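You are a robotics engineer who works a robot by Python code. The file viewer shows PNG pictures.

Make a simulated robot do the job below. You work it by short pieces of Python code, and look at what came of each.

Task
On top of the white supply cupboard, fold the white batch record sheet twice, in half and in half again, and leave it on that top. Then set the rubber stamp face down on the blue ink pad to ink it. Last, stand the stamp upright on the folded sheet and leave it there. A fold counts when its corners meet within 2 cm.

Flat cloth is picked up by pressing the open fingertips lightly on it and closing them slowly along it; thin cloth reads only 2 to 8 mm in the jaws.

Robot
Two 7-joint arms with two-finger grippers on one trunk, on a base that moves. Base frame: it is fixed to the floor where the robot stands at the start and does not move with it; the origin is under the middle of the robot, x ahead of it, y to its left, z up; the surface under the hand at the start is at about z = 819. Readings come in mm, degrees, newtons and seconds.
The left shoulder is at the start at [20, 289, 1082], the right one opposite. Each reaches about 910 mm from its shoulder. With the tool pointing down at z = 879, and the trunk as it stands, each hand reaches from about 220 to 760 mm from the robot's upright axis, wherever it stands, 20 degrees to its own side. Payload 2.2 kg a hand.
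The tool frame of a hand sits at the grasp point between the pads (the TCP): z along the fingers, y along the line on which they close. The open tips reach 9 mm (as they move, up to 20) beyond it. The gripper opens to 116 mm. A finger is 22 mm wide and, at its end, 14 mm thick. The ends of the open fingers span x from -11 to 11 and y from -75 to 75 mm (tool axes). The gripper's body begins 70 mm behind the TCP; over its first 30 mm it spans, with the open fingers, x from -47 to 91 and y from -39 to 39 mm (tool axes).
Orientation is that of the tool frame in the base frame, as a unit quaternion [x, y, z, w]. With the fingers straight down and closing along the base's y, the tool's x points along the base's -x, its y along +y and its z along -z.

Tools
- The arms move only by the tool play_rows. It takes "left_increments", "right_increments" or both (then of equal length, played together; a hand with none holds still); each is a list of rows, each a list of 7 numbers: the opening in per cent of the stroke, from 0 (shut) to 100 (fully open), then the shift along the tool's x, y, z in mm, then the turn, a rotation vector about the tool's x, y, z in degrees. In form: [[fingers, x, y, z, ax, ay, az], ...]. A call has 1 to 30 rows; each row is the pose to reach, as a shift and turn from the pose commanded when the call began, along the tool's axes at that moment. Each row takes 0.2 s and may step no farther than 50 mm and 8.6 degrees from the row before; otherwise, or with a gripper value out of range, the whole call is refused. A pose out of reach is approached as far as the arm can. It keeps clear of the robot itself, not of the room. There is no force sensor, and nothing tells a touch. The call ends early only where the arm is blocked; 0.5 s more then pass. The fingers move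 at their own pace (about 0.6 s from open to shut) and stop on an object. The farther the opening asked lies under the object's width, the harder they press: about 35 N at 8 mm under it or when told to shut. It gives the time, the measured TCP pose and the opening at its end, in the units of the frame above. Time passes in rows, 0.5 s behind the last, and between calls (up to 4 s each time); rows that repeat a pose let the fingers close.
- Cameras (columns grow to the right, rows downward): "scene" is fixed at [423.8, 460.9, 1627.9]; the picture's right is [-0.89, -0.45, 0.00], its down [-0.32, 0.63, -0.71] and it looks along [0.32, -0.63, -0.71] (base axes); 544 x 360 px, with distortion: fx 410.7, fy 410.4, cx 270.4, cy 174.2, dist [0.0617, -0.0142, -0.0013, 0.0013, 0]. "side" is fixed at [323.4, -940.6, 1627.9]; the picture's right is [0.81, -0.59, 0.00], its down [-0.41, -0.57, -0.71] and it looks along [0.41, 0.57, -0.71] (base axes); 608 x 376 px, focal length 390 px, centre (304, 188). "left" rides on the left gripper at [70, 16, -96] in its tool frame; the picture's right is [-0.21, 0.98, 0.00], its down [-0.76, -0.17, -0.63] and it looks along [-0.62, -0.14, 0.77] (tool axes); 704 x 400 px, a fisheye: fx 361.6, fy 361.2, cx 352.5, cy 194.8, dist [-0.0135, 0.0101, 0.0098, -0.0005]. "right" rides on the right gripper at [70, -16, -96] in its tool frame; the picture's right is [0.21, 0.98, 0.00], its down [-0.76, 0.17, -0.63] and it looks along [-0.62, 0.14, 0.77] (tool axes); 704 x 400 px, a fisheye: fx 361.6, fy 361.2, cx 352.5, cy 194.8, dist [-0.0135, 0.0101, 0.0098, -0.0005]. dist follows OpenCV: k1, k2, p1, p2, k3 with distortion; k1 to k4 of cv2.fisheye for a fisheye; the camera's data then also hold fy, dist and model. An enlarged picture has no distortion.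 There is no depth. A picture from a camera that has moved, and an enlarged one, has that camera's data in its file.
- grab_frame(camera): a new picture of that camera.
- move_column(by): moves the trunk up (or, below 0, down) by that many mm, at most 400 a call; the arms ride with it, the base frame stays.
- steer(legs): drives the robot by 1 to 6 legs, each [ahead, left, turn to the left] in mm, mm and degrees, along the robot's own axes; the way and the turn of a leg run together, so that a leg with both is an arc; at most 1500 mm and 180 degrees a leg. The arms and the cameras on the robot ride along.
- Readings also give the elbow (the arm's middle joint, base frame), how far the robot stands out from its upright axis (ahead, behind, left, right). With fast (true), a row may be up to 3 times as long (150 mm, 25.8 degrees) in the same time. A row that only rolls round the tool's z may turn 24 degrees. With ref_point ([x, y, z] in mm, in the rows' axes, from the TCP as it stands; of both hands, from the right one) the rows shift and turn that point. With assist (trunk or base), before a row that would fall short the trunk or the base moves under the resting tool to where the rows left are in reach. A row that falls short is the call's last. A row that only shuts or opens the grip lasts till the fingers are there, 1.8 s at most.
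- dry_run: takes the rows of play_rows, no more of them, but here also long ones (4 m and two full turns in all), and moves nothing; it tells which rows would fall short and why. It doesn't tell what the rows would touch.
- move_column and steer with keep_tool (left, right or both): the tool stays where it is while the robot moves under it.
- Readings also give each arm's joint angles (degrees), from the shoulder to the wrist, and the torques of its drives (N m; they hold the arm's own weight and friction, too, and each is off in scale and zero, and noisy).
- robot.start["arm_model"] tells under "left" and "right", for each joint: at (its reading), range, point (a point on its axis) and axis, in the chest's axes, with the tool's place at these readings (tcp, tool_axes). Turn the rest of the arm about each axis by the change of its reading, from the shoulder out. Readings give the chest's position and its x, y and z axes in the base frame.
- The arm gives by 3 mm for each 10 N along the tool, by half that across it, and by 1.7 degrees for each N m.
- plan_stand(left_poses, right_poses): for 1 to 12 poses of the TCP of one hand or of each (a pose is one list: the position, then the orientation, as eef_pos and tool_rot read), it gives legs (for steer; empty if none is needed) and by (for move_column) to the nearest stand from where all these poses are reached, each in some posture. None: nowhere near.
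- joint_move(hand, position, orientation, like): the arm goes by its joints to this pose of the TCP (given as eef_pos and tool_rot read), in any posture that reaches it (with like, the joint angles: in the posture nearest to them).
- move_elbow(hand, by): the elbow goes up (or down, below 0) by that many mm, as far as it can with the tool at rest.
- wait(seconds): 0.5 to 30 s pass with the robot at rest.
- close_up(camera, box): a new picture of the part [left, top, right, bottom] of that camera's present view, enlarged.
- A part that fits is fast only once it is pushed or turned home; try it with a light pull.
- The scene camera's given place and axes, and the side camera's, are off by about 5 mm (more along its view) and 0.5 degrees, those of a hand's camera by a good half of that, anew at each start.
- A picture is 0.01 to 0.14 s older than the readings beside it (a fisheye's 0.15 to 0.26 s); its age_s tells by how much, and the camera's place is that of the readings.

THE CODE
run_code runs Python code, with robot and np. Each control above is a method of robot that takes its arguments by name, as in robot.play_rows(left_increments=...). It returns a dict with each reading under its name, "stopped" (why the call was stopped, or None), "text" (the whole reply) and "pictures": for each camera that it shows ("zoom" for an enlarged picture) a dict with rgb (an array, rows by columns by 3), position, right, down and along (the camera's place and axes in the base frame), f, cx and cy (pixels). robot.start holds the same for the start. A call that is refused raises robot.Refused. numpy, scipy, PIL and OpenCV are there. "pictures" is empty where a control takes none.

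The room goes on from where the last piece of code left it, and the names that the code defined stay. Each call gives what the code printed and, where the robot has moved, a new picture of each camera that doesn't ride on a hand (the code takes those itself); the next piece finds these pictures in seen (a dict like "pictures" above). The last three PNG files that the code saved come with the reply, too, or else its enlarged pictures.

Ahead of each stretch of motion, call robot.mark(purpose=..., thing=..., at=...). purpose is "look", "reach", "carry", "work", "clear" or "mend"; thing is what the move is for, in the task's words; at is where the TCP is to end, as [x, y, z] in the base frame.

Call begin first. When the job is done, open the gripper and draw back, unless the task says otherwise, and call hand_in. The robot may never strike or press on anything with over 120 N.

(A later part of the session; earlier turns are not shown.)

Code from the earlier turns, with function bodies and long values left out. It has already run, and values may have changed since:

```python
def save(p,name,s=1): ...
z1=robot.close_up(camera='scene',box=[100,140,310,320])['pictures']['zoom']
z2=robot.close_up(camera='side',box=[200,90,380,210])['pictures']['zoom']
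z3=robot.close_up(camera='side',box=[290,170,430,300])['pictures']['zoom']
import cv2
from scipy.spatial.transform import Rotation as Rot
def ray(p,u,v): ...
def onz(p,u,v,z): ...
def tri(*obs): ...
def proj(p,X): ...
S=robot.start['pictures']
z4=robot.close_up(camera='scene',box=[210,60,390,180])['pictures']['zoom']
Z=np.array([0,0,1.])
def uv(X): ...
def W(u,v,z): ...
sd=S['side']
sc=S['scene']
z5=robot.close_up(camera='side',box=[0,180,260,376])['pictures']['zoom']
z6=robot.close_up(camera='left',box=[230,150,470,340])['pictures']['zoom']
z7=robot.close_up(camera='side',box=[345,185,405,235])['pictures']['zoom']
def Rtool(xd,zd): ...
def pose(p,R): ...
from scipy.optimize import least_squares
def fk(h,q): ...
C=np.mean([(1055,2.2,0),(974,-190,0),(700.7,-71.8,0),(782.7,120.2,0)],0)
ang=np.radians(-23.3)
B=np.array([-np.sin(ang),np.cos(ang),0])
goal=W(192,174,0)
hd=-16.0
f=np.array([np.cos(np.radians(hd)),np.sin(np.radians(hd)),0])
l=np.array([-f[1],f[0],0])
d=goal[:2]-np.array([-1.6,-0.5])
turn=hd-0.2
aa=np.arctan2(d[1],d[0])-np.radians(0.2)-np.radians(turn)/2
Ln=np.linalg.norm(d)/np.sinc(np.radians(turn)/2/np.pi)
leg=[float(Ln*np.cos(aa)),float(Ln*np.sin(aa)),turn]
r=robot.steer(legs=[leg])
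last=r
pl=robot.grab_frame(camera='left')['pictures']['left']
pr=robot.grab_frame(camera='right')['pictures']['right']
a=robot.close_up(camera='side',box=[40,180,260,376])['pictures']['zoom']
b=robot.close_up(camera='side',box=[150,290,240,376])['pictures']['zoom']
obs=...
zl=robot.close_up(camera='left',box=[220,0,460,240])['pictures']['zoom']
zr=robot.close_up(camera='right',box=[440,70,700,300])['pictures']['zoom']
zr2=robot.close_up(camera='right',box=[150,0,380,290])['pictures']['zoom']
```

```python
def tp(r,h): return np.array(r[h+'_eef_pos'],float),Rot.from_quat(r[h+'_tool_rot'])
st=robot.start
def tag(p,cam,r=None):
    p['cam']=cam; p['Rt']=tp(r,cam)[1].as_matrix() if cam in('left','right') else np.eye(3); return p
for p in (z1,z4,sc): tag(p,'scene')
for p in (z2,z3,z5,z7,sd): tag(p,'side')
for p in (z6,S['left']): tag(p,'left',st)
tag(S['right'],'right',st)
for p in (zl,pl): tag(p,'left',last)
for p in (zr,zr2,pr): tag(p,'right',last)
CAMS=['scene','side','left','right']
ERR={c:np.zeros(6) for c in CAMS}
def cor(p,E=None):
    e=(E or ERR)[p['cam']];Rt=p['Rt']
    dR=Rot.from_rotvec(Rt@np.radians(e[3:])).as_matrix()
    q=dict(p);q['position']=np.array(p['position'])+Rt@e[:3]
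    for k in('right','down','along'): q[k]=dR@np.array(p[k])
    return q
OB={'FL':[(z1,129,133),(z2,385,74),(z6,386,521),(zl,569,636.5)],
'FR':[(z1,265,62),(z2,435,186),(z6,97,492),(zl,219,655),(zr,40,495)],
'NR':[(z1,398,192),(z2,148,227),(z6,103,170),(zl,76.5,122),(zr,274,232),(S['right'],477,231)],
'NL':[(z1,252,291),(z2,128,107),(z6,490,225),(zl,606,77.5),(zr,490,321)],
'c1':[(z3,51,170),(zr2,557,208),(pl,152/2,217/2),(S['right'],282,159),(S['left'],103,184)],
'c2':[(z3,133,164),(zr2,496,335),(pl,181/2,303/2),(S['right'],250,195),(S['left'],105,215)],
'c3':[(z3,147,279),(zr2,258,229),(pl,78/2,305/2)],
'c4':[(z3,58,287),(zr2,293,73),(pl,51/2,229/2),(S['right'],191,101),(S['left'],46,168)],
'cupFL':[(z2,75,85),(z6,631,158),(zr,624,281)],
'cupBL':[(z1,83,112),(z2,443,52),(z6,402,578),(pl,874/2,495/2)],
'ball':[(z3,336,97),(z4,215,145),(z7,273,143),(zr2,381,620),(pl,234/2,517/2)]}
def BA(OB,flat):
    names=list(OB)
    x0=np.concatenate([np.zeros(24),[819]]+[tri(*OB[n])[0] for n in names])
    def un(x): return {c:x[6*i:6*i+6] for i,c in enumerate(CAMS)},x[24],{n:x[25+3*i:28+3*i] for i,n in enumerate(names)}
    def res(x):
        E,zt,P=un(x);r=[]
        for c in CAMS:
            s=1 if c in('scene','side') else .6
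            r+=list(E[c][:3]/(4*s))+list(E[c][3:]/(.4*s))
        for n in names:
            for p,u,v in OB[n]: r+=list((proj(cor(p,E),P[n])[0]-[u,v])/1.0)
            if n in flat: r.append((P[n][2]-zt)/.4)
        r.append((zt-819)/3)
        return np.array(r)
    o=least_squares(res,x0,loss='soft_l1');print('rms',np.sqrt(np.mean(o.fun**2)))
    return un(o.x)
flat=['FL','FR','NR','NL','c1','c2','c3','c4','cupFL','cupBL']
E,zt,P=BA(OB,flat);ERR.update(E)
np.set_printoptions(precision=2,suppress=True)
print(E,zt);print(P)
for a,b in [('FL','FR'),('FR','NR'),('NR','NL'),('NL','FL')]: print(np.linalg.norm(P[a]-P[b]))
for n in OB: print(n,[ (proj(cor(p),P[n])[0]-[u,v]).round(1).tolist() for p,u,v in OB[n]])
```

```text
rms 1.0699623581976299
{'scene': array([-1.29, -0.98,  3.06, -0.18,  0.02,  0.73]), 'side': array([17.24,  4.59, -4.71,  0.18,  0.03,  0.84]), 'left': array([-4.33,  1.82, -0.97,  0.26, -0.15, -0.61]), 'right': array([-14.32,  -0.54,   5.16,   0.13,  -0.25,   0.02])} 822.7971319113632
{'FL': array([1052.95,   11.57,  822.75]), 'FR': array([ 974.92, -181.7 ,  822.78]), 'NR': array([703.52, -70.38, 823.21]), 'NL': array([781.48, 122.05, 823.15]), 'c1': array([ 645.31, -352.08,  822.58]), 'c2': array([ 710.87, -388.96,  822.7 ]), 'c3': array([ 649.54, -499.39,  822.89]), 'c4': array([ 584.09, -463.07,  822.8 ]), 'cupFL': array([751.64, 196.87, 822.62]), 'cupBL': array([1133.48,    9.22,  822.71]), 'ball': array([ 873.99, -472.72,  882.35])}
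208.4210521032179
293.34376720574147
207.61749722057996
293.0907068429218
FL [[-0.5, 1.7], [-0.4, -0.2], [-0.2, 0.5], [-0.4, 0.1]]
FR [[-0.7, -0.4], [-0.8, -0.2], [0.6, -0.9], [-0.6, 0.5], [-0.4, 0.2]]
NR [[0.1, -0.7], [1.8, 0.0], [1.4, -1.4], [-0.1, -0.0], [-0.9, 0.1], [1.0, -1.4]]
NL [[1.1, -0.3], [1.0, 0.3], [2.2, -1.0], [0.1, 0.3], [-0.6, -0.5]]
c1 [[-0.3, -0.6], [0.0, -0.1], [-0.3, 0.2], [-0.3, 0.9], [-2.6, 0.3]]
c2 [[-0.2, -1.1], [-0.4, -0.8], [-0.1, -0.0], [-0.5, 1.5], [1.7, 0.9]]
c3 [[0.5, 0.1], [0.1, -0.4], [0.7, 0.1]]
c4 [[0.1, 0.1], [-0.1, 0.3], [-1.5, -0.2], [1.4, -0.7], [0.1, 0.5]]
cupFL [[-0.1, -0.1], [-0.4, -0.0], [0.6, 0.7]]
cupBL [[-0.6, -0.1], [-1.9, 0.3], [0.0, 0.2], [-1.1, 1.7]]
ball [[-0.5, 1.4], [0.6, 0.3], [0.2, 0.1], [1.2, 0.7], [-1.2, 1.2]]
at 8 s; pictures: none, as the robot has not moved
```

```python
for p in (zl,pl,zr,zr2,pr): p['stand']=1
OFF=np.zeros(3)
def cor(p,E=None,off=None):
    e=(E or ERR)[p['cam']];Rt=p['Rt'];off=OFF if off is None else off
    dR=Rot.from_rotvec(Rt@np.radians(e[3:])).as_matrix()
    q=dict(p);pos=np.array(p['position'])+Rt@e[:3]
    if p.get('stand'):
        Rz=Rot.from_euler('z',off[2],degrees=True).as_matrix();c=np.array([224.5,70.6,0])
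        pos=Rz@(pos-c)+c+[off[0],off[1],0];dR=Rz@dR
    q['position']=pos
    for k in('right','down','along'): q[k]=dR@np.array(p[k])
    return q
def BA(OB,flat,a4=True):
    names=list(OB)
    x0=np.concatenate([np.zeros(24),[819],np.zeros(3)]+[tri(*OB[n])[0] for n in names])
    def un(x): return {c:x[6*i:6*i+6] for i,c in enumerate(CAMS)},x[24],x[25:28],{n:x[28+3*i:31+3*i] for i,n in enumerate(names)}
    def res(x):
        E,zt,off,P=un(x);r=[]
        for c in CAMS:
            s=1 if c in('scene','side') else .6
            r+=list(E[c][:3]/(4*s))+list(E[c][3:]/(.4*s))
        r+=list(off/[15,15,1.5])
        for n in names:
            for p,u,v in OB[n]: r+=list((proj(cor(p,E,off),P[n])[0]-[u,v])/1.0)
            if n in flat: r.append((P[n][2]-zt)/.4)
        r.append((zt-819)/3)
        return np.array(r)
    o=least_squares(res,x0);print('rms',np.sqrt(np.mean(o.fun**2)))
    return un(o.x)
E,zt,off,P=BA(OB,flat);ERR.update(E);OFF=off
print(E,zt,off);print(P)
for a,b in [('FL','FR'),('FR','NR'),('NR','NL'),('NL','FL')]: print(np.linalg.norm(P[a]-P[b]))
for n in OB: print(n,[ (proj(cor(p),P[n])[0]-[u,v]).round(1).tolist() for p,u,v in OB[n]])
for p in (pr,zr,zr2,pl,zl): print({k:v for k,v in p.items() if k not in('rgb','Rt')})
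```

```text
rms 0.7643647912168745
{'scene': array([-3.31, -0.11,  4.32, -0.24,  0.06,  0.12]), 'side': array([ 0.94,  0.67, -3.74,  0.24,  0.08,  0.26]), 'left': array([ 2.52,  1.88, -2.04,  0.29, -0.14,  0.02]), 'right': array([-3.41, -2.06,  4.23,  0.15, -0.17,  0.53])} 822.1022107505355 [ 0.95 -4.41 -0.09]
{'FL': array([1047.59,    3.49,  822.08]), 'FR': array([ 967.03, -189.56,  822.12]), 'NR': array([695.88, -74.7 , 822.54]), 'NL': array([776.44, 117.51, 822.4 ]), 'c1': array([ 634.64, -356.75,  821.82]), 'c2': array([ 699.84, -394.63,  822.02]), 'c3': array([ 637.27, -504.84,  822.25]), 'c4': array([ 572.01, -467.72,  822.13]), 'cupFL': array([747.09, 193.45, 821.79]), 'cupBL': array([1128.37,    0.56,  821.92]), 'ball': array([ 862.63, -480.39,  881.89])}
209.18235139827024
294.47092463100427
208.4113909670769
294.1475609744367
FL [[-0.6, 1.3], [0.0, -0.4], [-1.1, 0.8], [0.1, -0.4]]
FR [[-0.6, -0.6], [-0.6, -0.3], [0.0, -0.8], [-0.0, 0.1], [-0.6, 0.4]]
NR [[0.2, -0.6], [1.5, 0.0], [0.9, -0.9], [0.0, -0.3], [-0.9, 0.1], [0.4, -1.2]]
NL [[0.8, -0.3], [1.1, 0.3], [1.2, -0.3], [-0.1, -0.3], [-1.0, -0.2]]
c1 [[-0.6, -0.6], [0.4, -0.1], [0.2, 0.3], [-0.8, 0.8], [-2.4, 0.5]]
c2 [[-0.4, -0.9], [-0.4, -1.1], [0.2, 0.1], [-1.3, 1.3], [1.8, 0.9]]
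c3 [[0.4, 0.3], [0.2, -0.4], [1.2, 0.4]]
c4 [[-0.1, 0.5], [0.0, 0.4], [-1.1, 0.1], [0.8, -0.9], [0.3, 0.7]]
cupFL [[-0.4, -0.2], [-0.7, 0.3], [0.8, 0.7]]
cupBL [[-0.9, -0.3], [-1.6, 0.0], [-0.4, 0.3], [-0.7, 1.4]]
ball [[-0.5, 1.4], [0.9, 0.3], [0.3, -0.1], [1.0, 0.6], [-0.7, 1.2]]
{'position': array([ 519.3, -335.1, 1179.1]), 'right': array([0.04, 1.  , 0.  ]), 'down': array([ 0.78, -0.03,  0.63]), 'along': array([ 0.63, -0.02, -0.78]), 'f': 361.6, 'cx': 352.5, 'cy': 194.8, 'fy': 361.2, 'dist': array([-0.01,  0.01,  0.01, -0.  ]), 'model': 'fisheye', 'age_s': 0.169, 'cam': 'right', 'stand': 1}
{'position': array([ 519.3, -335.1, 1179.1]), 'right': array([0.04, 1.  , 0.  ]), 'down': array([ 0.78, -0.03,  0.63]), 'along': array([ 0.63, -0.02, -0.78]), 'f': 556.4, 'cx': -137.6, 'cy': 378.0, 'age_s': 0.169, 'cam': 'right', 'stand': 1}
{'position': array([ 519.3, -335.1, 1179.1]), 'right': array([0.04, 1.  , 0.  ]), 'down': array([ 0.78, -0.03,  0.63]), 'along': array([ 0.63, -0.02, -0.78]), 'f': 711.1, 'cx': 574.6, 'cy': 487.2, 'age_s': 0.169, 'cam': 'right', 'stand': 1}
{'position': array([ 676.5,   80.5, 1215.1]), 'right': array([0.45, 0.89, 0.  ]), 'down': array([ 0.69, -0.35,  0.63]), 'along': array([ 0.56, -0.29, -0.78]), 'f': 361.6, 'cx': 352.5, 'cy': 194.8, 'fy': 361.2, 'dist': array([-0.01,  0.01,  0.01, -0.  ]), 'model': 'fisheye', 'age_s': 0.192, 'cam': 'left', 'stand': 1}
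{'position': array([ 676.5,   80.5, 1215.1]), 'right': array([0.45, 0.89, 0.  ]), 'down': array([ 0.69, -0.35,  0.63]), 'along': array([ 0.56, -0.29, -0.78]), 'f': 909.8, 'cx': 391.7, 'cy': 580.1, 'age_s': 0.192, 'cam': 'left', 'stand': 1}
at 8 s; pictures: none, as the robot has not moved
```

```python
from scipy.spatial.transform import Slerp, RotationSpline
from scipy.interpolate import PchipInterpolator, CubicSpline
CMD={h:[*tp(last,h),100.] for h in('left','right')}
def torow(h,p,R,g):
    p0,R0,_=CMD[h]
    return [float(np.clip(g,0,100)),*map(float,R0.inv().apply(np.array(p)-p0)),*map(float,np.degrees((R0.inv()*R).as_rotvec()))]
def path(h,wps,n,ts=None,ease=True):
    # wps: list of (p,R,g) after the present command; flowing curve through them
    Ps=np.array([CMD[h][0]]+[w[0] for w in wps],float);Rs=Rot.concatenate([CMD[h][1]]+[w[1] for w in wps]);G=np.array([CMD[h][2]]+[w[2] for w in wps],float)
    if ts is None:
        d=[max(np.linalg.norm(Ps[i+1]-Ps[i])/45,np.degrees((Rs[i].inv()*Rs[i+1]).magnitude())/8,1e-3) for i in range(len(wps))]
        ts=np.cumsum(d)
    ts=np.concatenate([[0],ts])/ts[-1]
    s=np.arange(1,n+1)/n
    if ease: s=0.35*s+0.65*(3*s**2-2*s**3)
    s=np.clip(s,0,1)
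    pp=PchipInterpolator(ts,Ps)(s);rr=Slerp(ts,Rs)(s);gg=np.interp(s,ts,G)
    return [(pp[i],rr[i],gg[i]) for i in range(n)]
def rows(h,seq): return [torow(h,*s) for s in seq]
def short(r):
    for h in('left','right'):
        p,R=tp(r,h)
        print(h,p,'err',p-CMD[h][0],'rot err',np.degrees((R*CMD[h][1].inv()).as_rotvec()),'gap',r[h+'_finger_gap'],'q',r[h+'_joint angles'],'tq',r[h+'_joint torques'])
    print('stopped',r['stopped'],'clock',r['clock'],'chest',r['chest position'])
def play(L=None,R=None,**kw):
    global last
    a={}
    if L: a['left_increments']=rows('left',L)
    if R: a['right_increments']=rows('right',R)
    r=robot.play_rows(**a,**kw);last=r
    if L: CMD['left']=list(L[-1])
    if R: CMD['right']=list(R[-1])
    short(r)
    if r['stopped']:
        print(r['text'])
        for h in('left','right'): CMD[h][0],CMD[h][1]=tp(r,h)
    return r
def dry(L=None,R=None):
    a={}
    if L: a['left_increments']=rows('left',L)
    if R: a['right_increments']=rows('right',R)
    r=robot.dry_run(**a);print(r['text']);return r
def grab(cam,name=None,s=2):
    p=tag(robot.grab_frame(camera=cam)['pictures'][cam],cam,last)
    if name: save(p,name,s)
    return p
def zoom(cam,box,name=None):
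    p=tag(robot.close_up(camera=cam,box=box)['pictures']['zoom'],cam,last)
    if name: save(p,name)
    return p
C=np.mean([P[k] for k in('FL','FR','NR','NL')],0)-[OFF[0],OFF[1],0];C[2]=0
A=P['FL']+P['FR']-P['NL']-P['NR'];A[2]=0;A/=np.linalg.norm(A);B=np.cross(Z,A)
print(C,np.degrees(np.arctan2(A[1],A[0])))
ZT=821.
RL=Rtool(B,-Z);RR=Rtool(-B,-Z)
def pitch(R,deg): return Rot.from_rotvec(-B*np.radians(deg))*R   # fingers swing toward +A
print(pitch(RL,45).apply([0,0,1]))
def both(s,z,deg,g,w=80): return (C+s*A+w*B+z*Z,pitch(RL,deg),g),(C+s*A-w*B+z*Z,pitch(RR,deg),g)
keys=[both(0,885,0,62),both(0,836,0,62),both(0,1000,0,0),both(50,990,20,0),both(-100,845,60,0),both(-150,845,60,0)]
dry([k[0] for k in keys],[k[1] for k in keys])
```

```text
[870.79 -31.41   0.  ] -22.882928636158187
[ 0.65 -0.27 -0.71]
every row is in reach
at 8 s; pictures: scene, side
```

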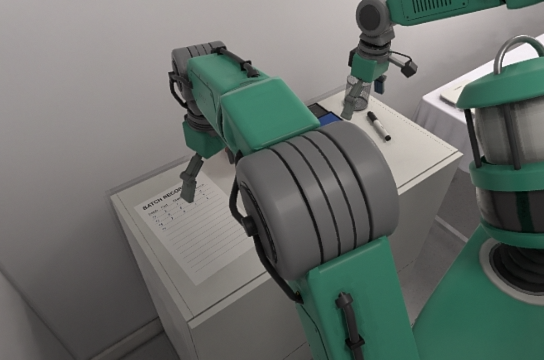

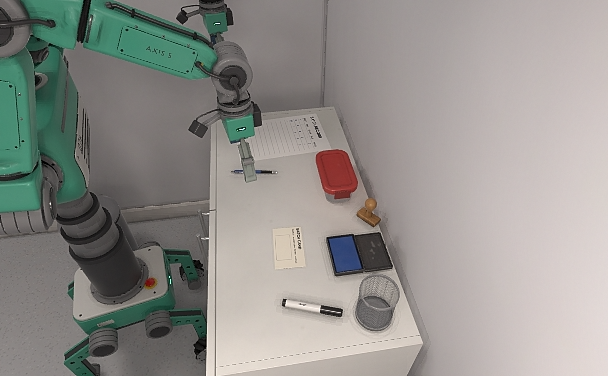

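```python
kL,kR=both(0,880,0,62)
def arcpath(h,k,n,lift=0):
    p0,R0,g0=CMD[h]
    mid=0.3*p0+0.7*k[0];mid[2]=0.45*p0[2]+0.55*k[0][2]+lift
    Rm=Slerp([0,1],Rot.concatenate([R0,k[1]]))(0.65)
    return path(h,[(mid,Rm,k[2]),k],n,ts=np.array([.65,1]))
L=arcpath('left',kL,17);R=arcpath('right',kR,17)
r=dry(L,R)
if 'every row' in r['text']:
    robot.mark(purpose='reach',thing='batch record sheet',at=[float(x) for x in both(0,836,0,62)[0][0]])
    play(L,R)
    pl2=grab('left','l.png');pr2=grab('right','r.png')
```

```text
every row is in reach
left [900.3  42.6 881.7] err [-1.6  0.3  1.7] rot err [0.03 0.16 0.04] gap 70.5 q [113.0, 1.6, 34.6, 54.6, -35.3, -67.1, -69.3] tq [29.71, 2.91, 5.83, -9.32, -0.01, 0.0, -0.01]
right [ 839.5 -104.2  882.2] err [-0.18  0.91  2.2 ] rot err [ 0.13 -0.19  0.14] gap 70.9 q [114.0, -16.7, 22.4, 46.9, -14.9, -66.9, -51.8] tq [30.07, 6.15, 0.92, -10.45, -0.17, -0.07, -0.06]
stopped None clock 12.4 chest [233.8, 70.4, 1080.8]
at 12 s; pictures: scene, side, l.png, r.png
```

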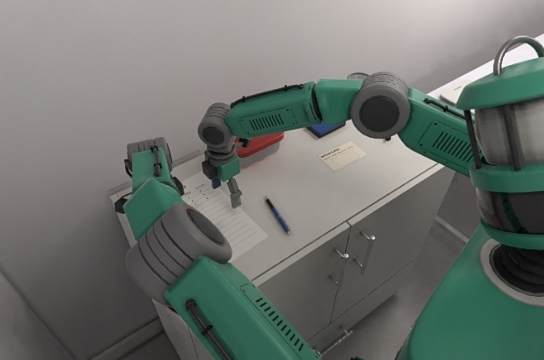

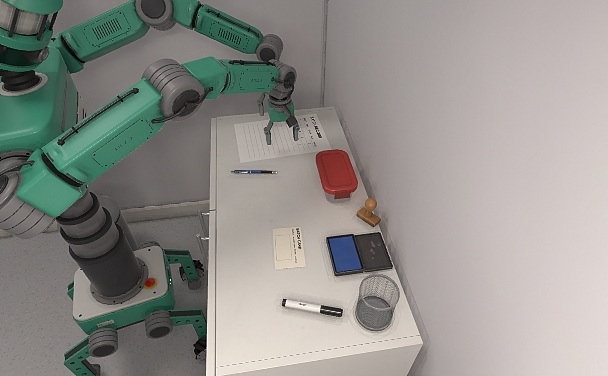

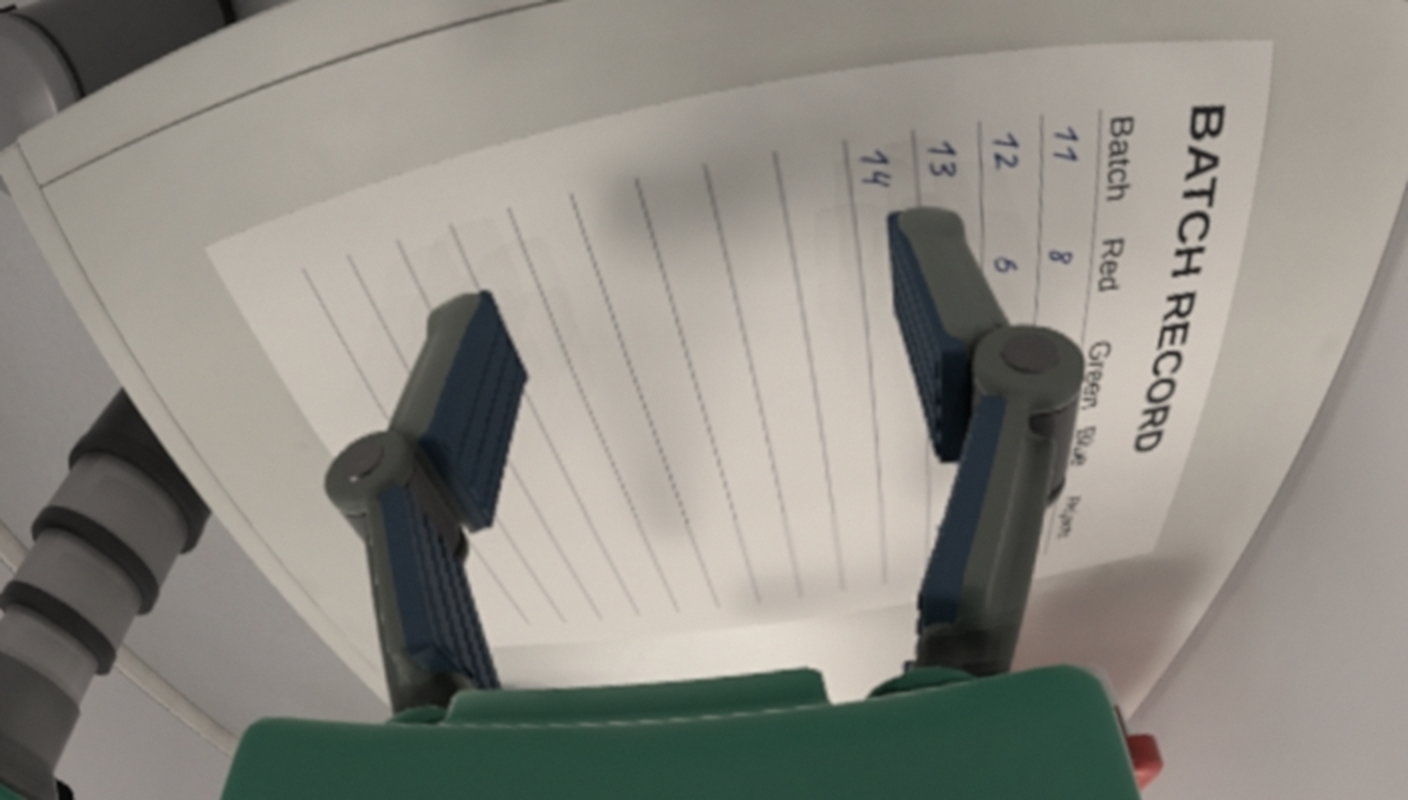

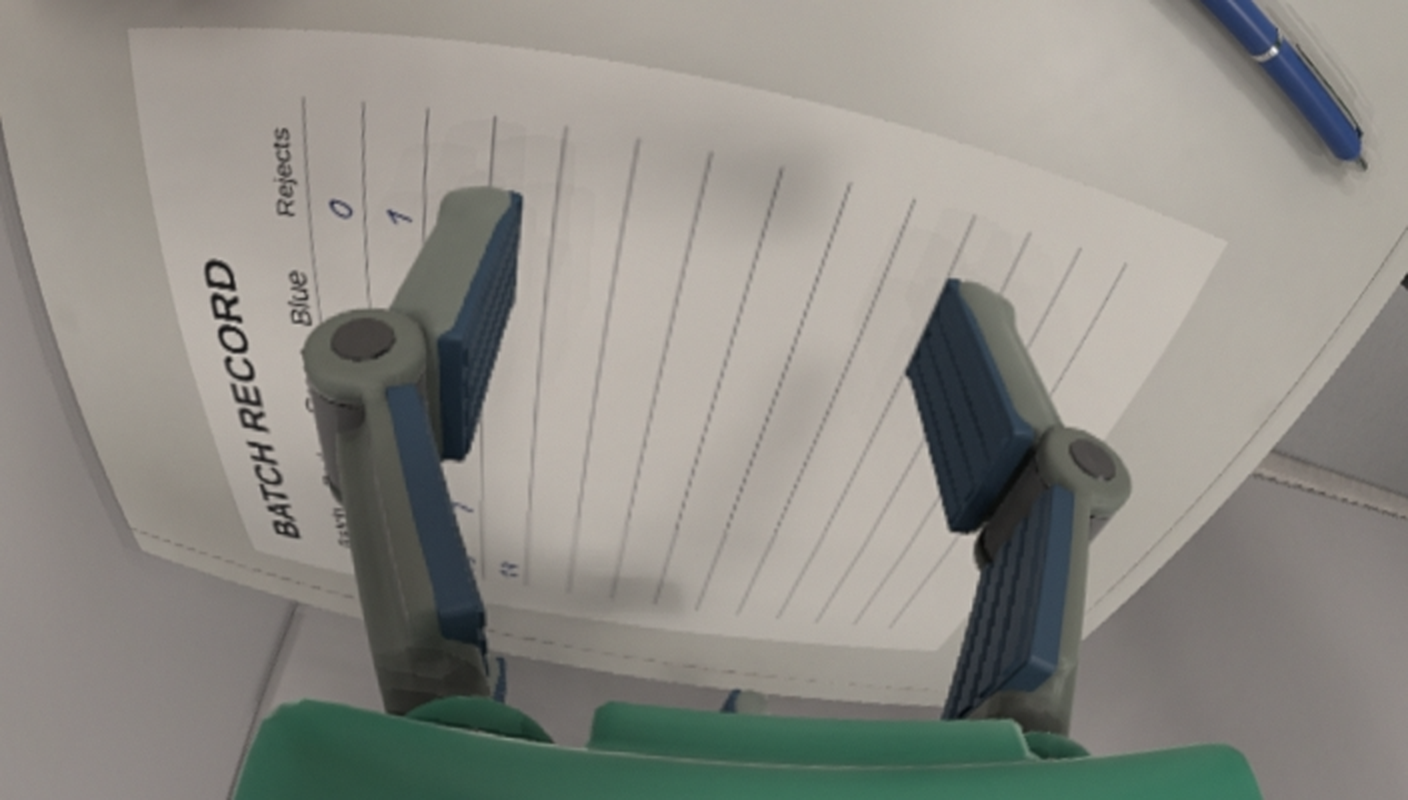

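```python
pl2['stand']=1;pr2['stand']=1
OB['FL']+=[(pl2,1273/2-.25,41/2-.25),(pr2,256/2-.25,550/2-.25)]
OB['NL']+=[(pl2,205/2-.25,249/2-.25),(pr2,935/2-.25,650/2-.25)]
OB['FR']+=[(pl2,1153/2-.25,551/2-.25),(pr2,128/2-.25,29/2-.25)]
OB['NR']+=[(pr2,1227/2-.25,242/2-.25)]
OB['cupBL']+=[(pr2,141/2-.25,548/2-.25)]
hov=last
st1={'left_eef_pos':[738.5,48.9,1120.0],'left_tool_rot':[0.128,0.992,0.001,-0.001],'right_eef_pos':[590.7,-337.1,1082.8],'right_tool_rot':[0.127,0.992,-0.001,-0.002]}
TIP=[(pl2,hov,'left',70.5,0,[(1,-1,487,291),(-1,-1,526,377),(1,1,890,214),(-1,1,895,312)]),
(pr2,hov,'right',70.9,0,[(1,-1,521,194),(-1,-1,516,298),(1,1,952,279),(-1,1,907,371)]),
(pl,st1,'left',114.5,1,[(1,-1,356,346),(-1,-1,403,425),(1,1,1049,216)]),
(pr,st1,'right',114.3,1,[(1,-1,351,197),(1,1,1088,338),(-1,1,1036,421)])]
def BA2():
    names=list(OB)
    x0=np.concatenate([np.zeros(24),[819],np.zeros(3),[17,9,10,0]]+[tri(*OB[n])[0] for n in names])
    def un(x): return {c:x[6*i:6*i+6] for i,c in enumerate(CAMS)},x[24],x[25:28],x[28:32],{n:x[32+3*i:35+3*i] for i,n in enumerate(names)}
    def res(x):
        E,zt,off,tz,P=un(x);r=[]
        for c in CAMS:
            s=1 if c in('scene','side') else .6
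            r+=list(E[c][:3]/(4*s))+list(E[c][3:]/(.4*s))
        r+=list(off/[15,15,1.5])
        for n in names:
            for p,u,v in OB[n]: r+=list((proj(cor(p,E,off),P[n])[0]-[u,v])/1.0)
            if n in flat: r.append((P[n][2]-zt)/.4)
        for p,rr,h,g,k,pts in TIP:
            t,R=tp(rr,h)
            for sx,sy,u,v in pts:
                r+=list((proj(cor(p,E,np.zeros(3)),t+R.apply([sx*tz[2],sy*(g/2+tz[3]),tz[k]]))[0]-[u/2-.25,v/2-.25])/1.5)
        r+=[(zt-819)/3,(tz[2]-10.5)/1,tz[3]/.7,(tz[1]-9.5)/1]
        return np.array(r)
    o=least_squares(res,x0);print('rms',np.sqrt(np.mean(o.fun**2)))
    return un(o.x)
E,zt,off,tz,P=BA2();ERR.update(E);OFF=off
print(E,zt,off,tz)
for a,b in [('FL','FR'),('FR','NR'),('NR','NL'),('NL','FL')]: print(np.linalg.norm(P[a]-P[b]))
for n in ['FL','FR','NR','NL']: print(n,[ (proj(cor(p),P[n])[0]-[u,v]).round(1).tolist() for p,u,v in OB[n]])
def loc(X): X=np.array(X);return np.array([(X-C)@A,(X-C)@B,X[2]])
def c0(p): return cor(p,None,np.zeros(3))
for n in ['FL','FR','NR','NL']:
    print(n,[loc(onz(c0(p),u,v,zt)) for p,u,v in OB[n] if p.get('stand')])
```

```text
rms 1.35904236729595
{'scene': array([-0.64, -3.28,  0.53, -0.13, -0.08,  0.23]), 'side': array([ 5.29,  4.23, -6.17,  0.05, -0.  ,  0.21]), 'left': array([-1.46,  0.94,  4.34,  0.36, -0.44, -0.04]), 'right': array([-9.37, -1.62,  9.3 ,  0.17, -0.3 ,  0.48])} 818.4913276516043 [ 0.97 -2.7  -0.08] [18.86  6.64 10.5   2.26]
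207.19673532982762
293.8309208815426
207.14415445231495
293.54658388104286
FL [[0.4, 1.1], [-0.1, 0.0], [-2.4, -0.5], [-1.5, 0.5], [0.9, -2.8], [1.5, 0.1]]
FR [[-0.8, -0.4], [-1.0, -0.5], [1.1, -1.7], [0.9, 0.6], [-0.7, 0.7], [0.9, -0.3], [0.6, -2.0]]
NR [[-0.3, -0.2], [1.6, 0.2], [2.0, -0.7], [0.8, 0.6], [-1.1, 0.1], [0.1, -1.3], [3.7, -0.5]]
NL [[1.0, -0.6], [1.1, 0.6], [0.5, -0.3], [-0.3, 1.4], [-2.0, -0.1], [-3.4, -1.8], [4.0, 0.4]]
FL [array([151.93, 105.36, 818.49]), array([151.83, 102.88, 818.49]), array([153.96, 105.42, 818.49])]
FR [array([ 152.98, -103.37,  818.49]), array([ 152.4 , -102.31,  818.49]), array([ 152.67, -103.62,  818.49]), array([ 154.1 , -101.6 ,  818.49])]
NR [array([-140.96, -103.4 ,  818.49]), array([-141.08, -102.52,  818.49]), array([-138.3 , -101.99,  818.49])]
NL [array([-142.03,  104.07,  818.49]), array([-142.04,  105.43,  818.49]), array([-139.7 ,  102.23,  818.49]), array([-137.25,  103.5 ,  818.49])]
at 12 s; pictures: none, as the robot has not moved
```

```python
H=cv2.getPerspectiveTransform(np.float32([(569,636.5),(219,655),(76.5,122),(606,77.5)]),np.float32([(148.5,105),(148.5,-105),(-148.5,-105),(-148.5,105)]))
ends=[(136,197),(146,236),(155,274),(164,309),(172,343),(180,374),(187,405),(194,434),(201,462),(208,489),(214,515),(220,539),(226,563),(231,585)]
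LN=cv2.perspectiveTransform(np.float32([ends]),H)[0];print(LN.T)
print(cv2.perspectiveTransform(np.float32([[(560,164),(558,205),(551,381)]]),H)[0])
a=zoom('left',[200,30,500,240],'a.png');b=zoom('right',[200,30,500,240],'b.png')
pl3=grab('left');pr3=grab('right')
print(pl3['position'],pl2['position'],pr3['position'],pr2['position'])
print(np.abs(pl3['rgb'].astype(float)-pl2['rgb']).mean())
```

```text
[[-118.19 -101.88  -85.16  -68.93  -52.39  -36.54  -19.97   -3.72   12.71
    29.27   45.9    61.94   78.65   94.58]
 [ -88.45  -88.19  -88.26  -88.    -88.08  -87.82  -88.04  -88.02  -87.89
   -87.62  -87.74  -87.61  -87.48  -87.63]]
[[-117.92   88.53]
 [-101.56   88.38]
 [ -19.71   88.38]]
[943.5  99.2 977.1] [943.5  99.2 977.1] [ 825.1 -176.1  977.8] [ 825.1 -176.1  977.8]
6.834796401515152
at 12 s; pictures: a.png, b.png
```

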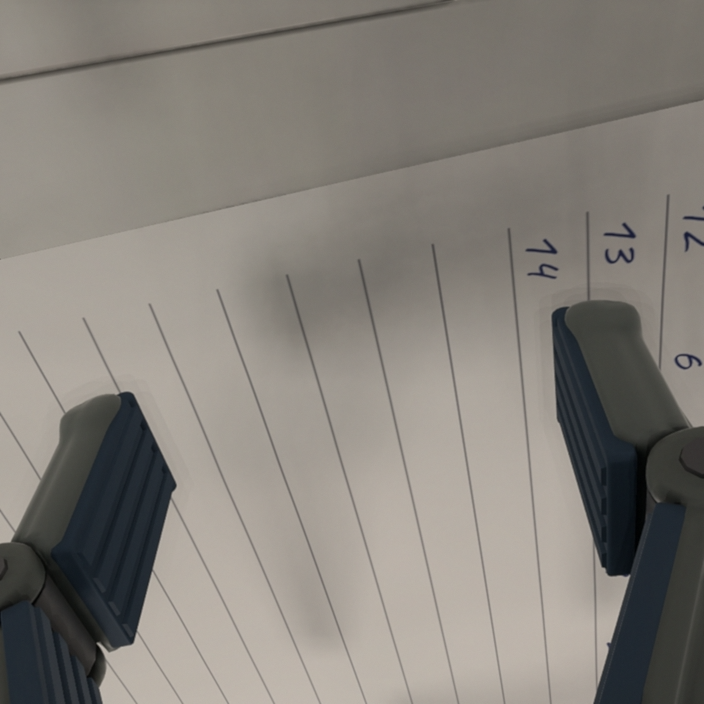

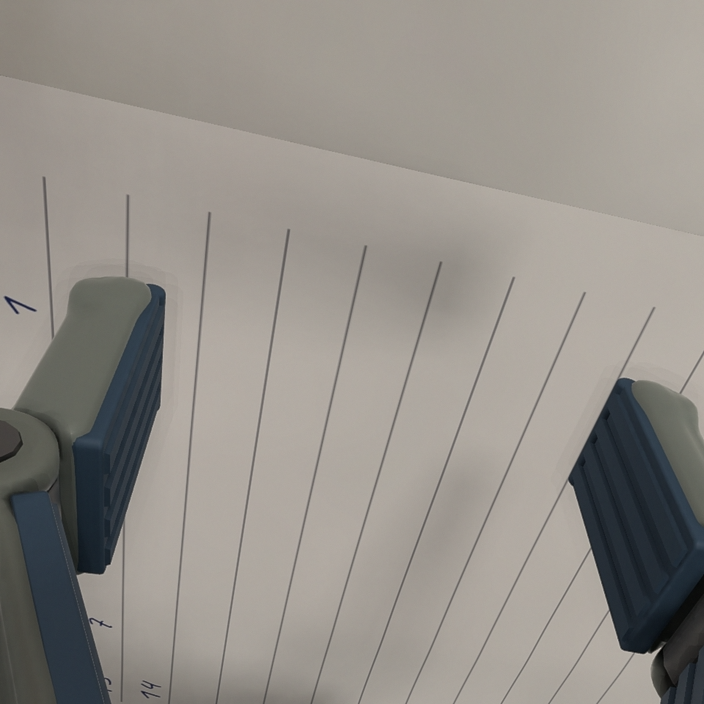

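```python
def pnp(obs,p0):
    # obs: (pic,u,v,sheet xy). returns function giving the camera in the sheet's frame
    M=np.stack([A,B,Z],0)
    def cam(p,x):
        dR=Rot.from_rotvec(np.radians(x[3:])).as_matrix();q=dict(p)
        q['position']=M@(np.array(p['position'])-C-ZT*Z)+x[:3]
        for k in('right','down','along'): q[k]=dR@M@np.array(p[k])
        return q
    def res(x): return np.concatenate([proj(cam(p,x[:6]),[s[0]*x[6],s[1]*x[7],0])[0]-[u,v] for p,u,v,s in obs]+[x[3:6]/.5,(x[6:]-1)/.002])
    o=least_squares(res,np.r_[np.zeros(6),1,1]);print('fit',o.x,'rms',np.sqrt(np.mean(o.fun**2)))
    return lambda p:cam(p,o.x[:6])
ls=LN[:,0]
oL=[(a,u,v,(ls[i],88.4)) for i,(u,v) in zip([3,4,5,6,7,8,9,10,11],[(84,318),(150,304),(218,290),(287,275),(359,260),(433,244),(509,228),(588,212),(668,195)])]
oL+=[(pl2,636.2,20.2,(148.5,105)),(pl2,102.2,124.2,(-148.5,105)),(pl2,576.2,275.2,(148.5,-105)),(pl2,264.5,311.7,(ls[0],-88)),(pl2,442.5,292,(ls[9],-88))]
oR=[(b,u,v,(ls[i],-88)) for i,(u,v) in zip([3,4,5,6,7,8,9,10,11],[(654,307),(585,293),(514,277),(441,262),(366,246),(289,229),(209,212),(128,195),(44,177)])]
oR+=[(pr2,63.7,14.2,(148.5,-105)),(pr2,613.2,120.7,(-148.5,-105)),(pr2,127.7,274.7,(148.5,105)),(pr2,467.2,324.7,(-148.5,105))]
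for ob,pic,tips,g in [(oL,a,[(130,393),(176,487),(554,311),(557,418)],70.5),(oR,b,[(618,379),(569,480),(165,287),(161,405)],70.9)]:
    cam=pnp(ob,pic);q=cam(pic);print(q['position'])
    for hgt in (38,41,44,47):
        T=np.array([onz(q,*t,hgt) for t in tips]);print(hgt,T.mean(0),'gap',T[2:,0].mean()-T[:2,0].mean(),'width',T[0,1]-T[1,1])
```

```text
fit [-5.8   1.49  1.54 -0.24  0.19  0.05  1.    1.  ] rms 0.44686498174260375
[ 10.4  150.09 157.64]
38 [-8.63 75.59 38.  ] gap 78.99998320906758 width 23.46369773933411
41 [-8.15 77.46 41.  ] gap 77.01905121096473 width 22.87534331497106
44 [-7.67 79.33 44.  ] gap 75.03811921286189 width 22.286988890608043
47 [-7.2 81.2 47. ] gap 73.05718721475904 width 21.698634466244982
fit [-4.34  5.73 -4.36  0.32  0.13 -0.41  1.    1.  ] rms 0.5991920015139868
[   9.83 -145.34  152.44]
38 [ -9.66 -76.72  38.  ] gap 80.08004435023201 width -23.55968962020023
41 [ -9.15 -78.52  41.  ] gap 77.9808072919484 width -22.94209039265634
44 [ -8.64 -80.32  44.  ] gap 75.88157023366477 width -22.32449116511245
47 [ -8.13 -82.12  47.  ] gap 73.78233317538114 width -21.706891937568543
at 12 s; pictures: none, as the robot has not moved
```

```python
C=C+7*A;ZT=819.
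kL,kR=both(0,835,0,62)
kL=(kL[0]-1*A,)+kL[1:];kR=(kR[0]+1*A,)+kR[1:]
def line(h,k,fr):
    p0,R0,g0=CMD[h];sl=Slerp([0,1],Rot.concatenate([R0,k[1]]))
    return [(p0+(k[0]-p0)*f,sl(f),g0+(k[2]-g0)*f) for f in fr]
fr=[.2,.5,.72,.86,.95,1]
play(line('left',kL,fr),line('right',kR,fr))
a=zoom('left',[200,30,500,240],'a.png');b=zoom('right',[200,30,500,240],'b.png');c=zoom('side',[240,95,330,165],'c.png')
```

```text
left [905.6  38.3 839. ] err [-1.83 -1.66  4.  ] rot err [-0.    0.    0.04] gap 70.5 q [108.2, 0.3, 33.5, 51.4, -35.7, -64.7, -70.0] tq [28.09, 1.96, 5.07, -7.86, -0.03, 0.16, 0.09]
right [ 846.2 -108.   838.9] err [-0.85  0.22  3.9 ] rot err [ 0.13 -0.19  0.14] gap 70.9 q [108.0, -17.5, 20.8, 42.5, -15.8, -65.5, -52.4] tq [29.36, 4.33, 0.94, -8.74, -0.17, -0.16, -0.05]
stopped None clock 13.8 chest [233.4, 70.6, 1080.9]
at 14 s; pictures: scene, side, a.png, b.png, c.png
```

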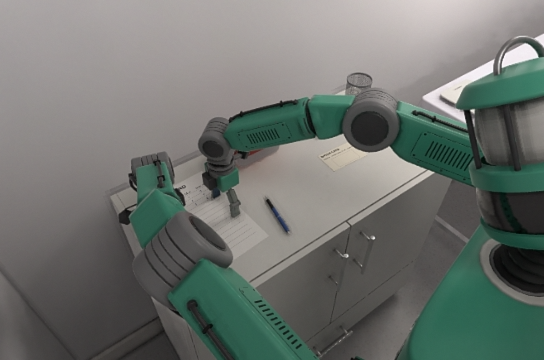

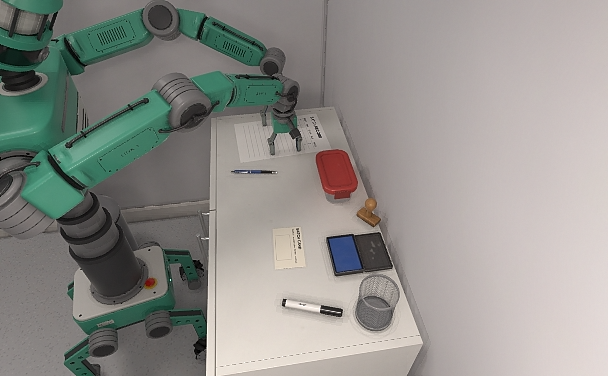

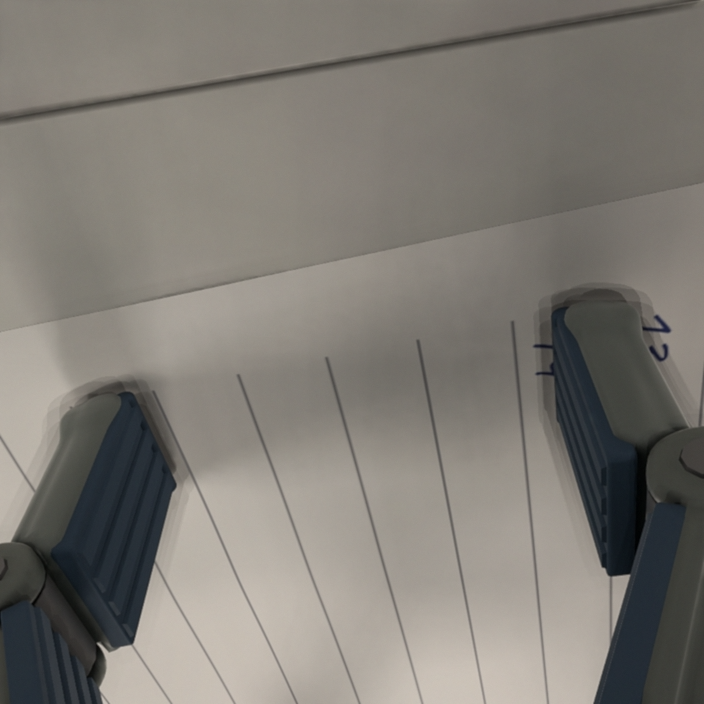

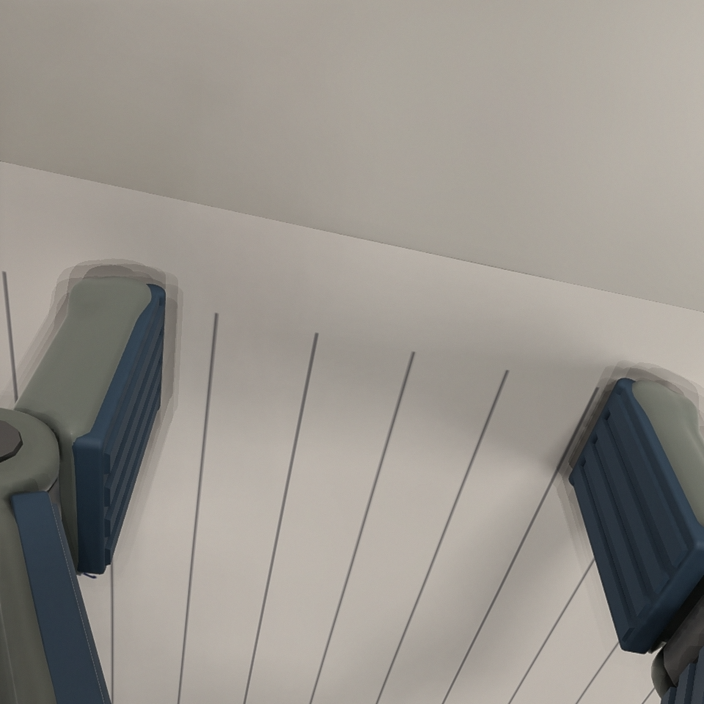

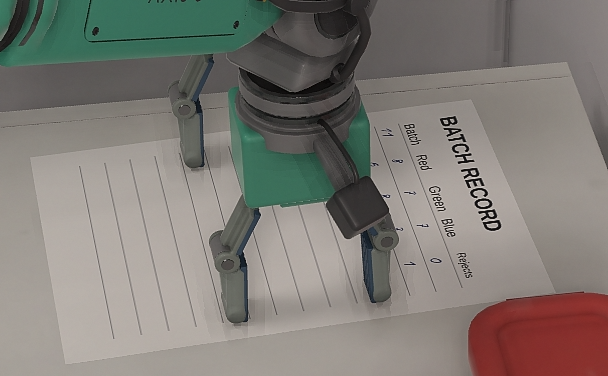

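```python
def hold(h,gs,dz=0):
    p,R,_=CMD[h];n=len(gs);return [(p+Z*dz*(i+1)/n,R,g) for i,g in enumerate(gs)]
robot.mark(purpose='work',thing='batch record sheet',at=[float(x) for x in CMD['left'][0]])
gs=list(np.linspace(62,38,8)[1:])
play(hold('left',gs),hold('right',gs))
grab('left','a.png');grab('right','b.png');c=zoom('side',[220,85,350,185],'c.png')
```

```text
left [906.3  41.2 841.1] err [-1.13  1.24  6.1 ] rot err [-0.22  0.13  0.29] gap 42.5 q [108.2, 0.4, 33.6, 51.2, -35.5, -64.8, -70.0] tq [25.71, 2.26, 4.46, -6.95, -0.07, 0.36, 0.12]
right [ 846.7 -108.2  841.6] err [-0.35  0.02  6.6 ] rot err [ 0.13 -0.19  0.04] gap 41.9 q [107.6, -17.6, 20.7, 41.6, -15.8, -66.2, -52.4] tq [26.33, 3.55, 1.01, -7.1, -0.17, 0.07, -0.02]
stopped None clock 31.3 chest [231.6, 70.7, 1080.0]
at 31 s; pictures: scene, side, a.png, b.png, c.png
```

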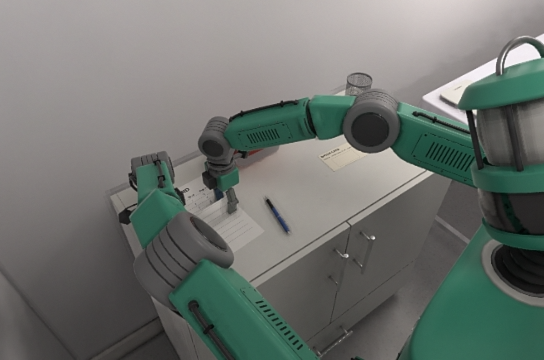

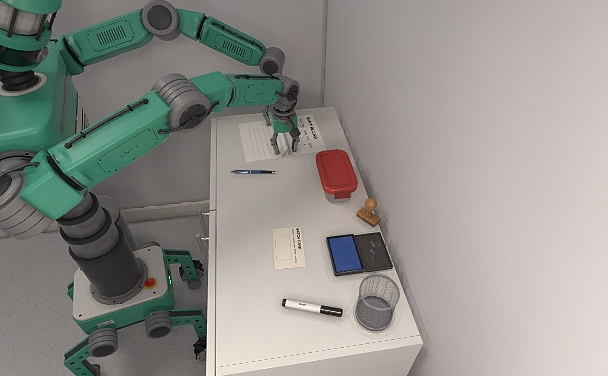

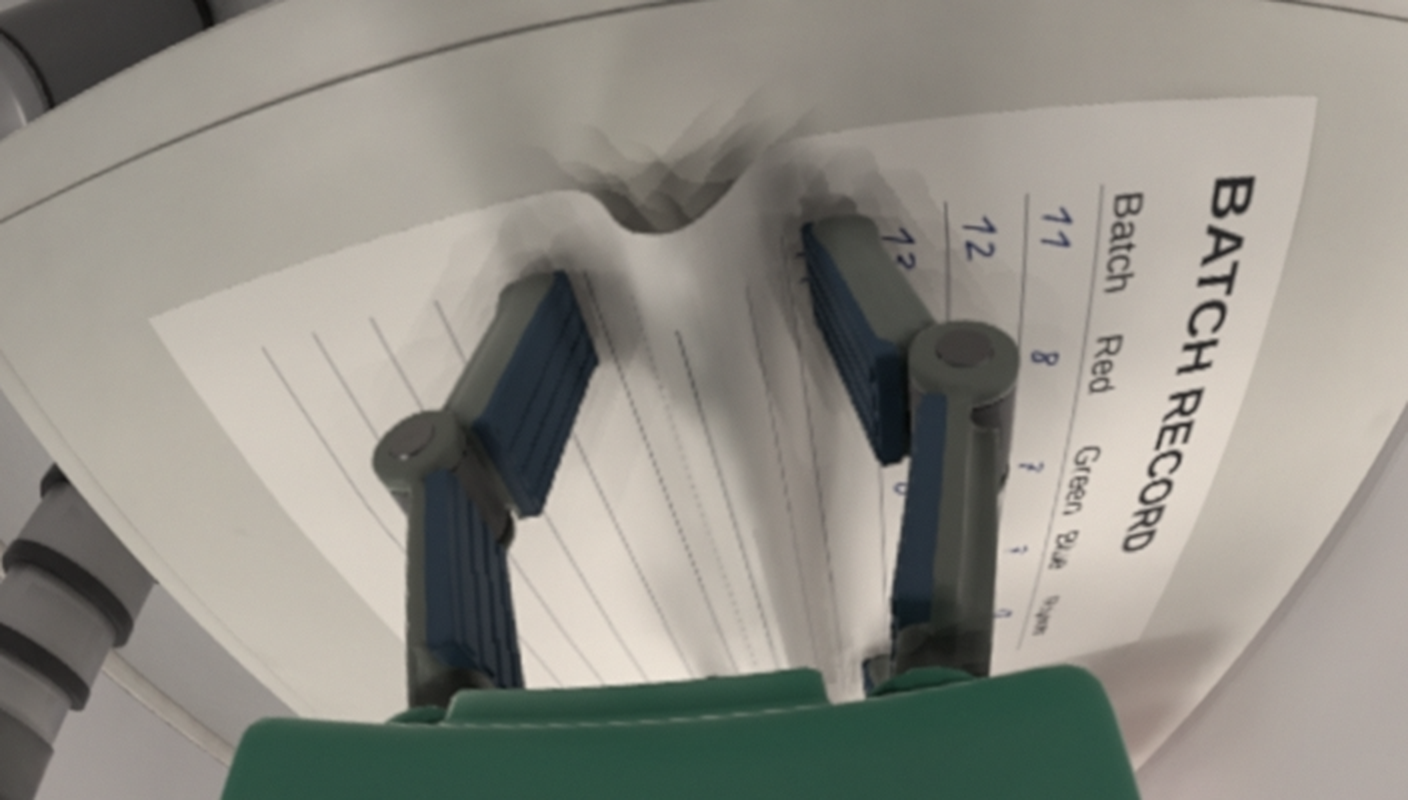

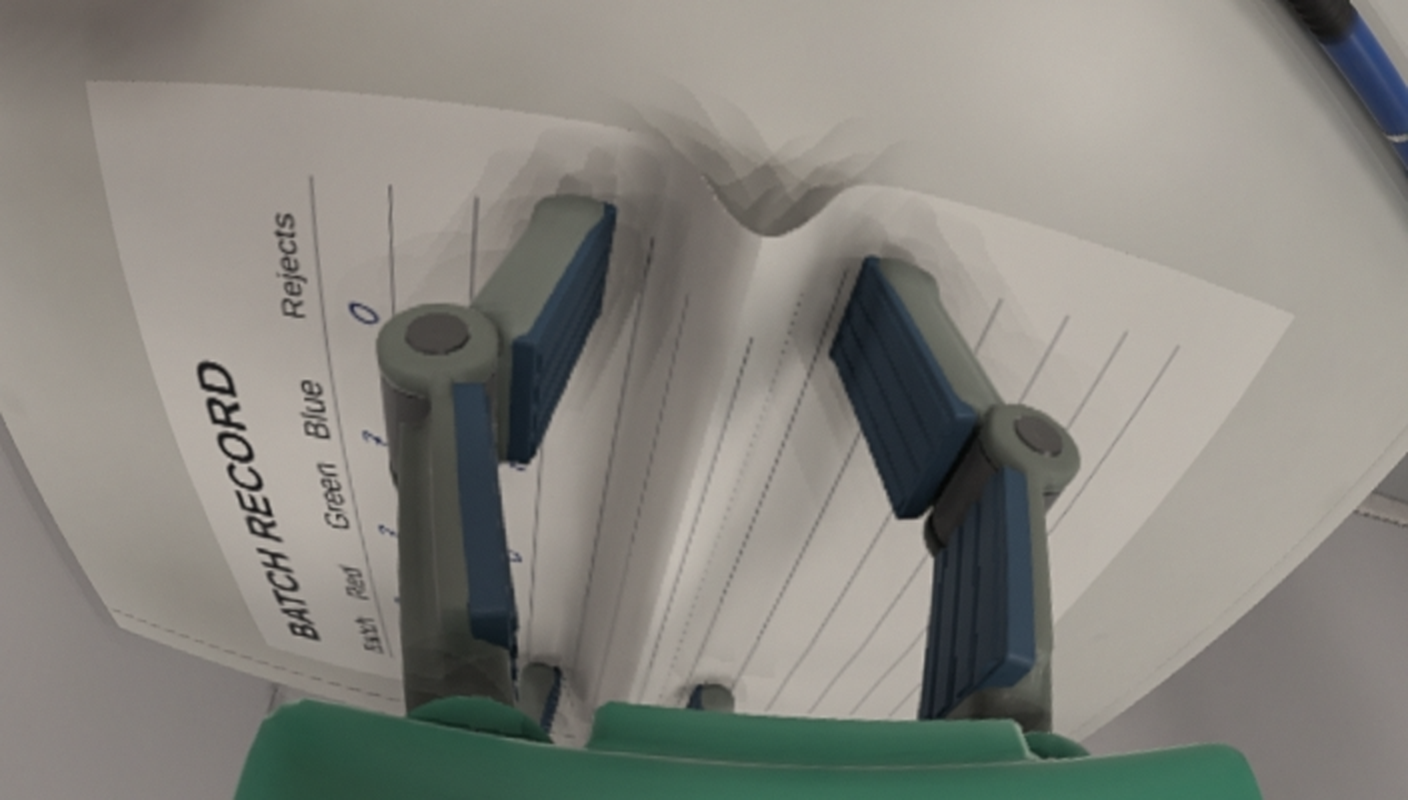

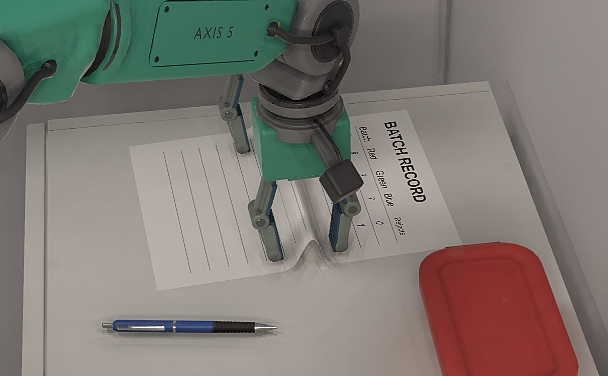

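```python
gs=[33,28,23,18,13,8,3,0]
play(hold('left',gs,2.4),hold('right',gs,2.4))
grab('left','a.png');grab('right','b.png');c=zoom('side',[220,85,350,185],'c.png')
```

```text
left [906.7  39.2 840.4] err [-0.73 -0.76  3.  ] rot err [-0.38 -0.25  0.04] gap 1.7 q [108.5, 1.0, 34.7, 52.5, -37.1, -64.3, -69.2] tq [29.05, 3.96, 4.3, -7.41, -0.23, 0.05, 0.11]
right [ 846.2 -108.2  840.3] err [-0.85  0.02  2.9 ] rot err [-0.06 -0.32 -0.12] gap 1.5 q [108.3, -17.6, 20.6, 42.8, -15.8, -65.6, -52.0] tq [29.36, 4.81, 0.23, -8.72, -0.39, -0.24, -0.04]
stopped None clock 62.9 chest [232.8, 70.1, 1079.8]
at 65 s; pictures: scene, side, a.png, b.png, c.png
```

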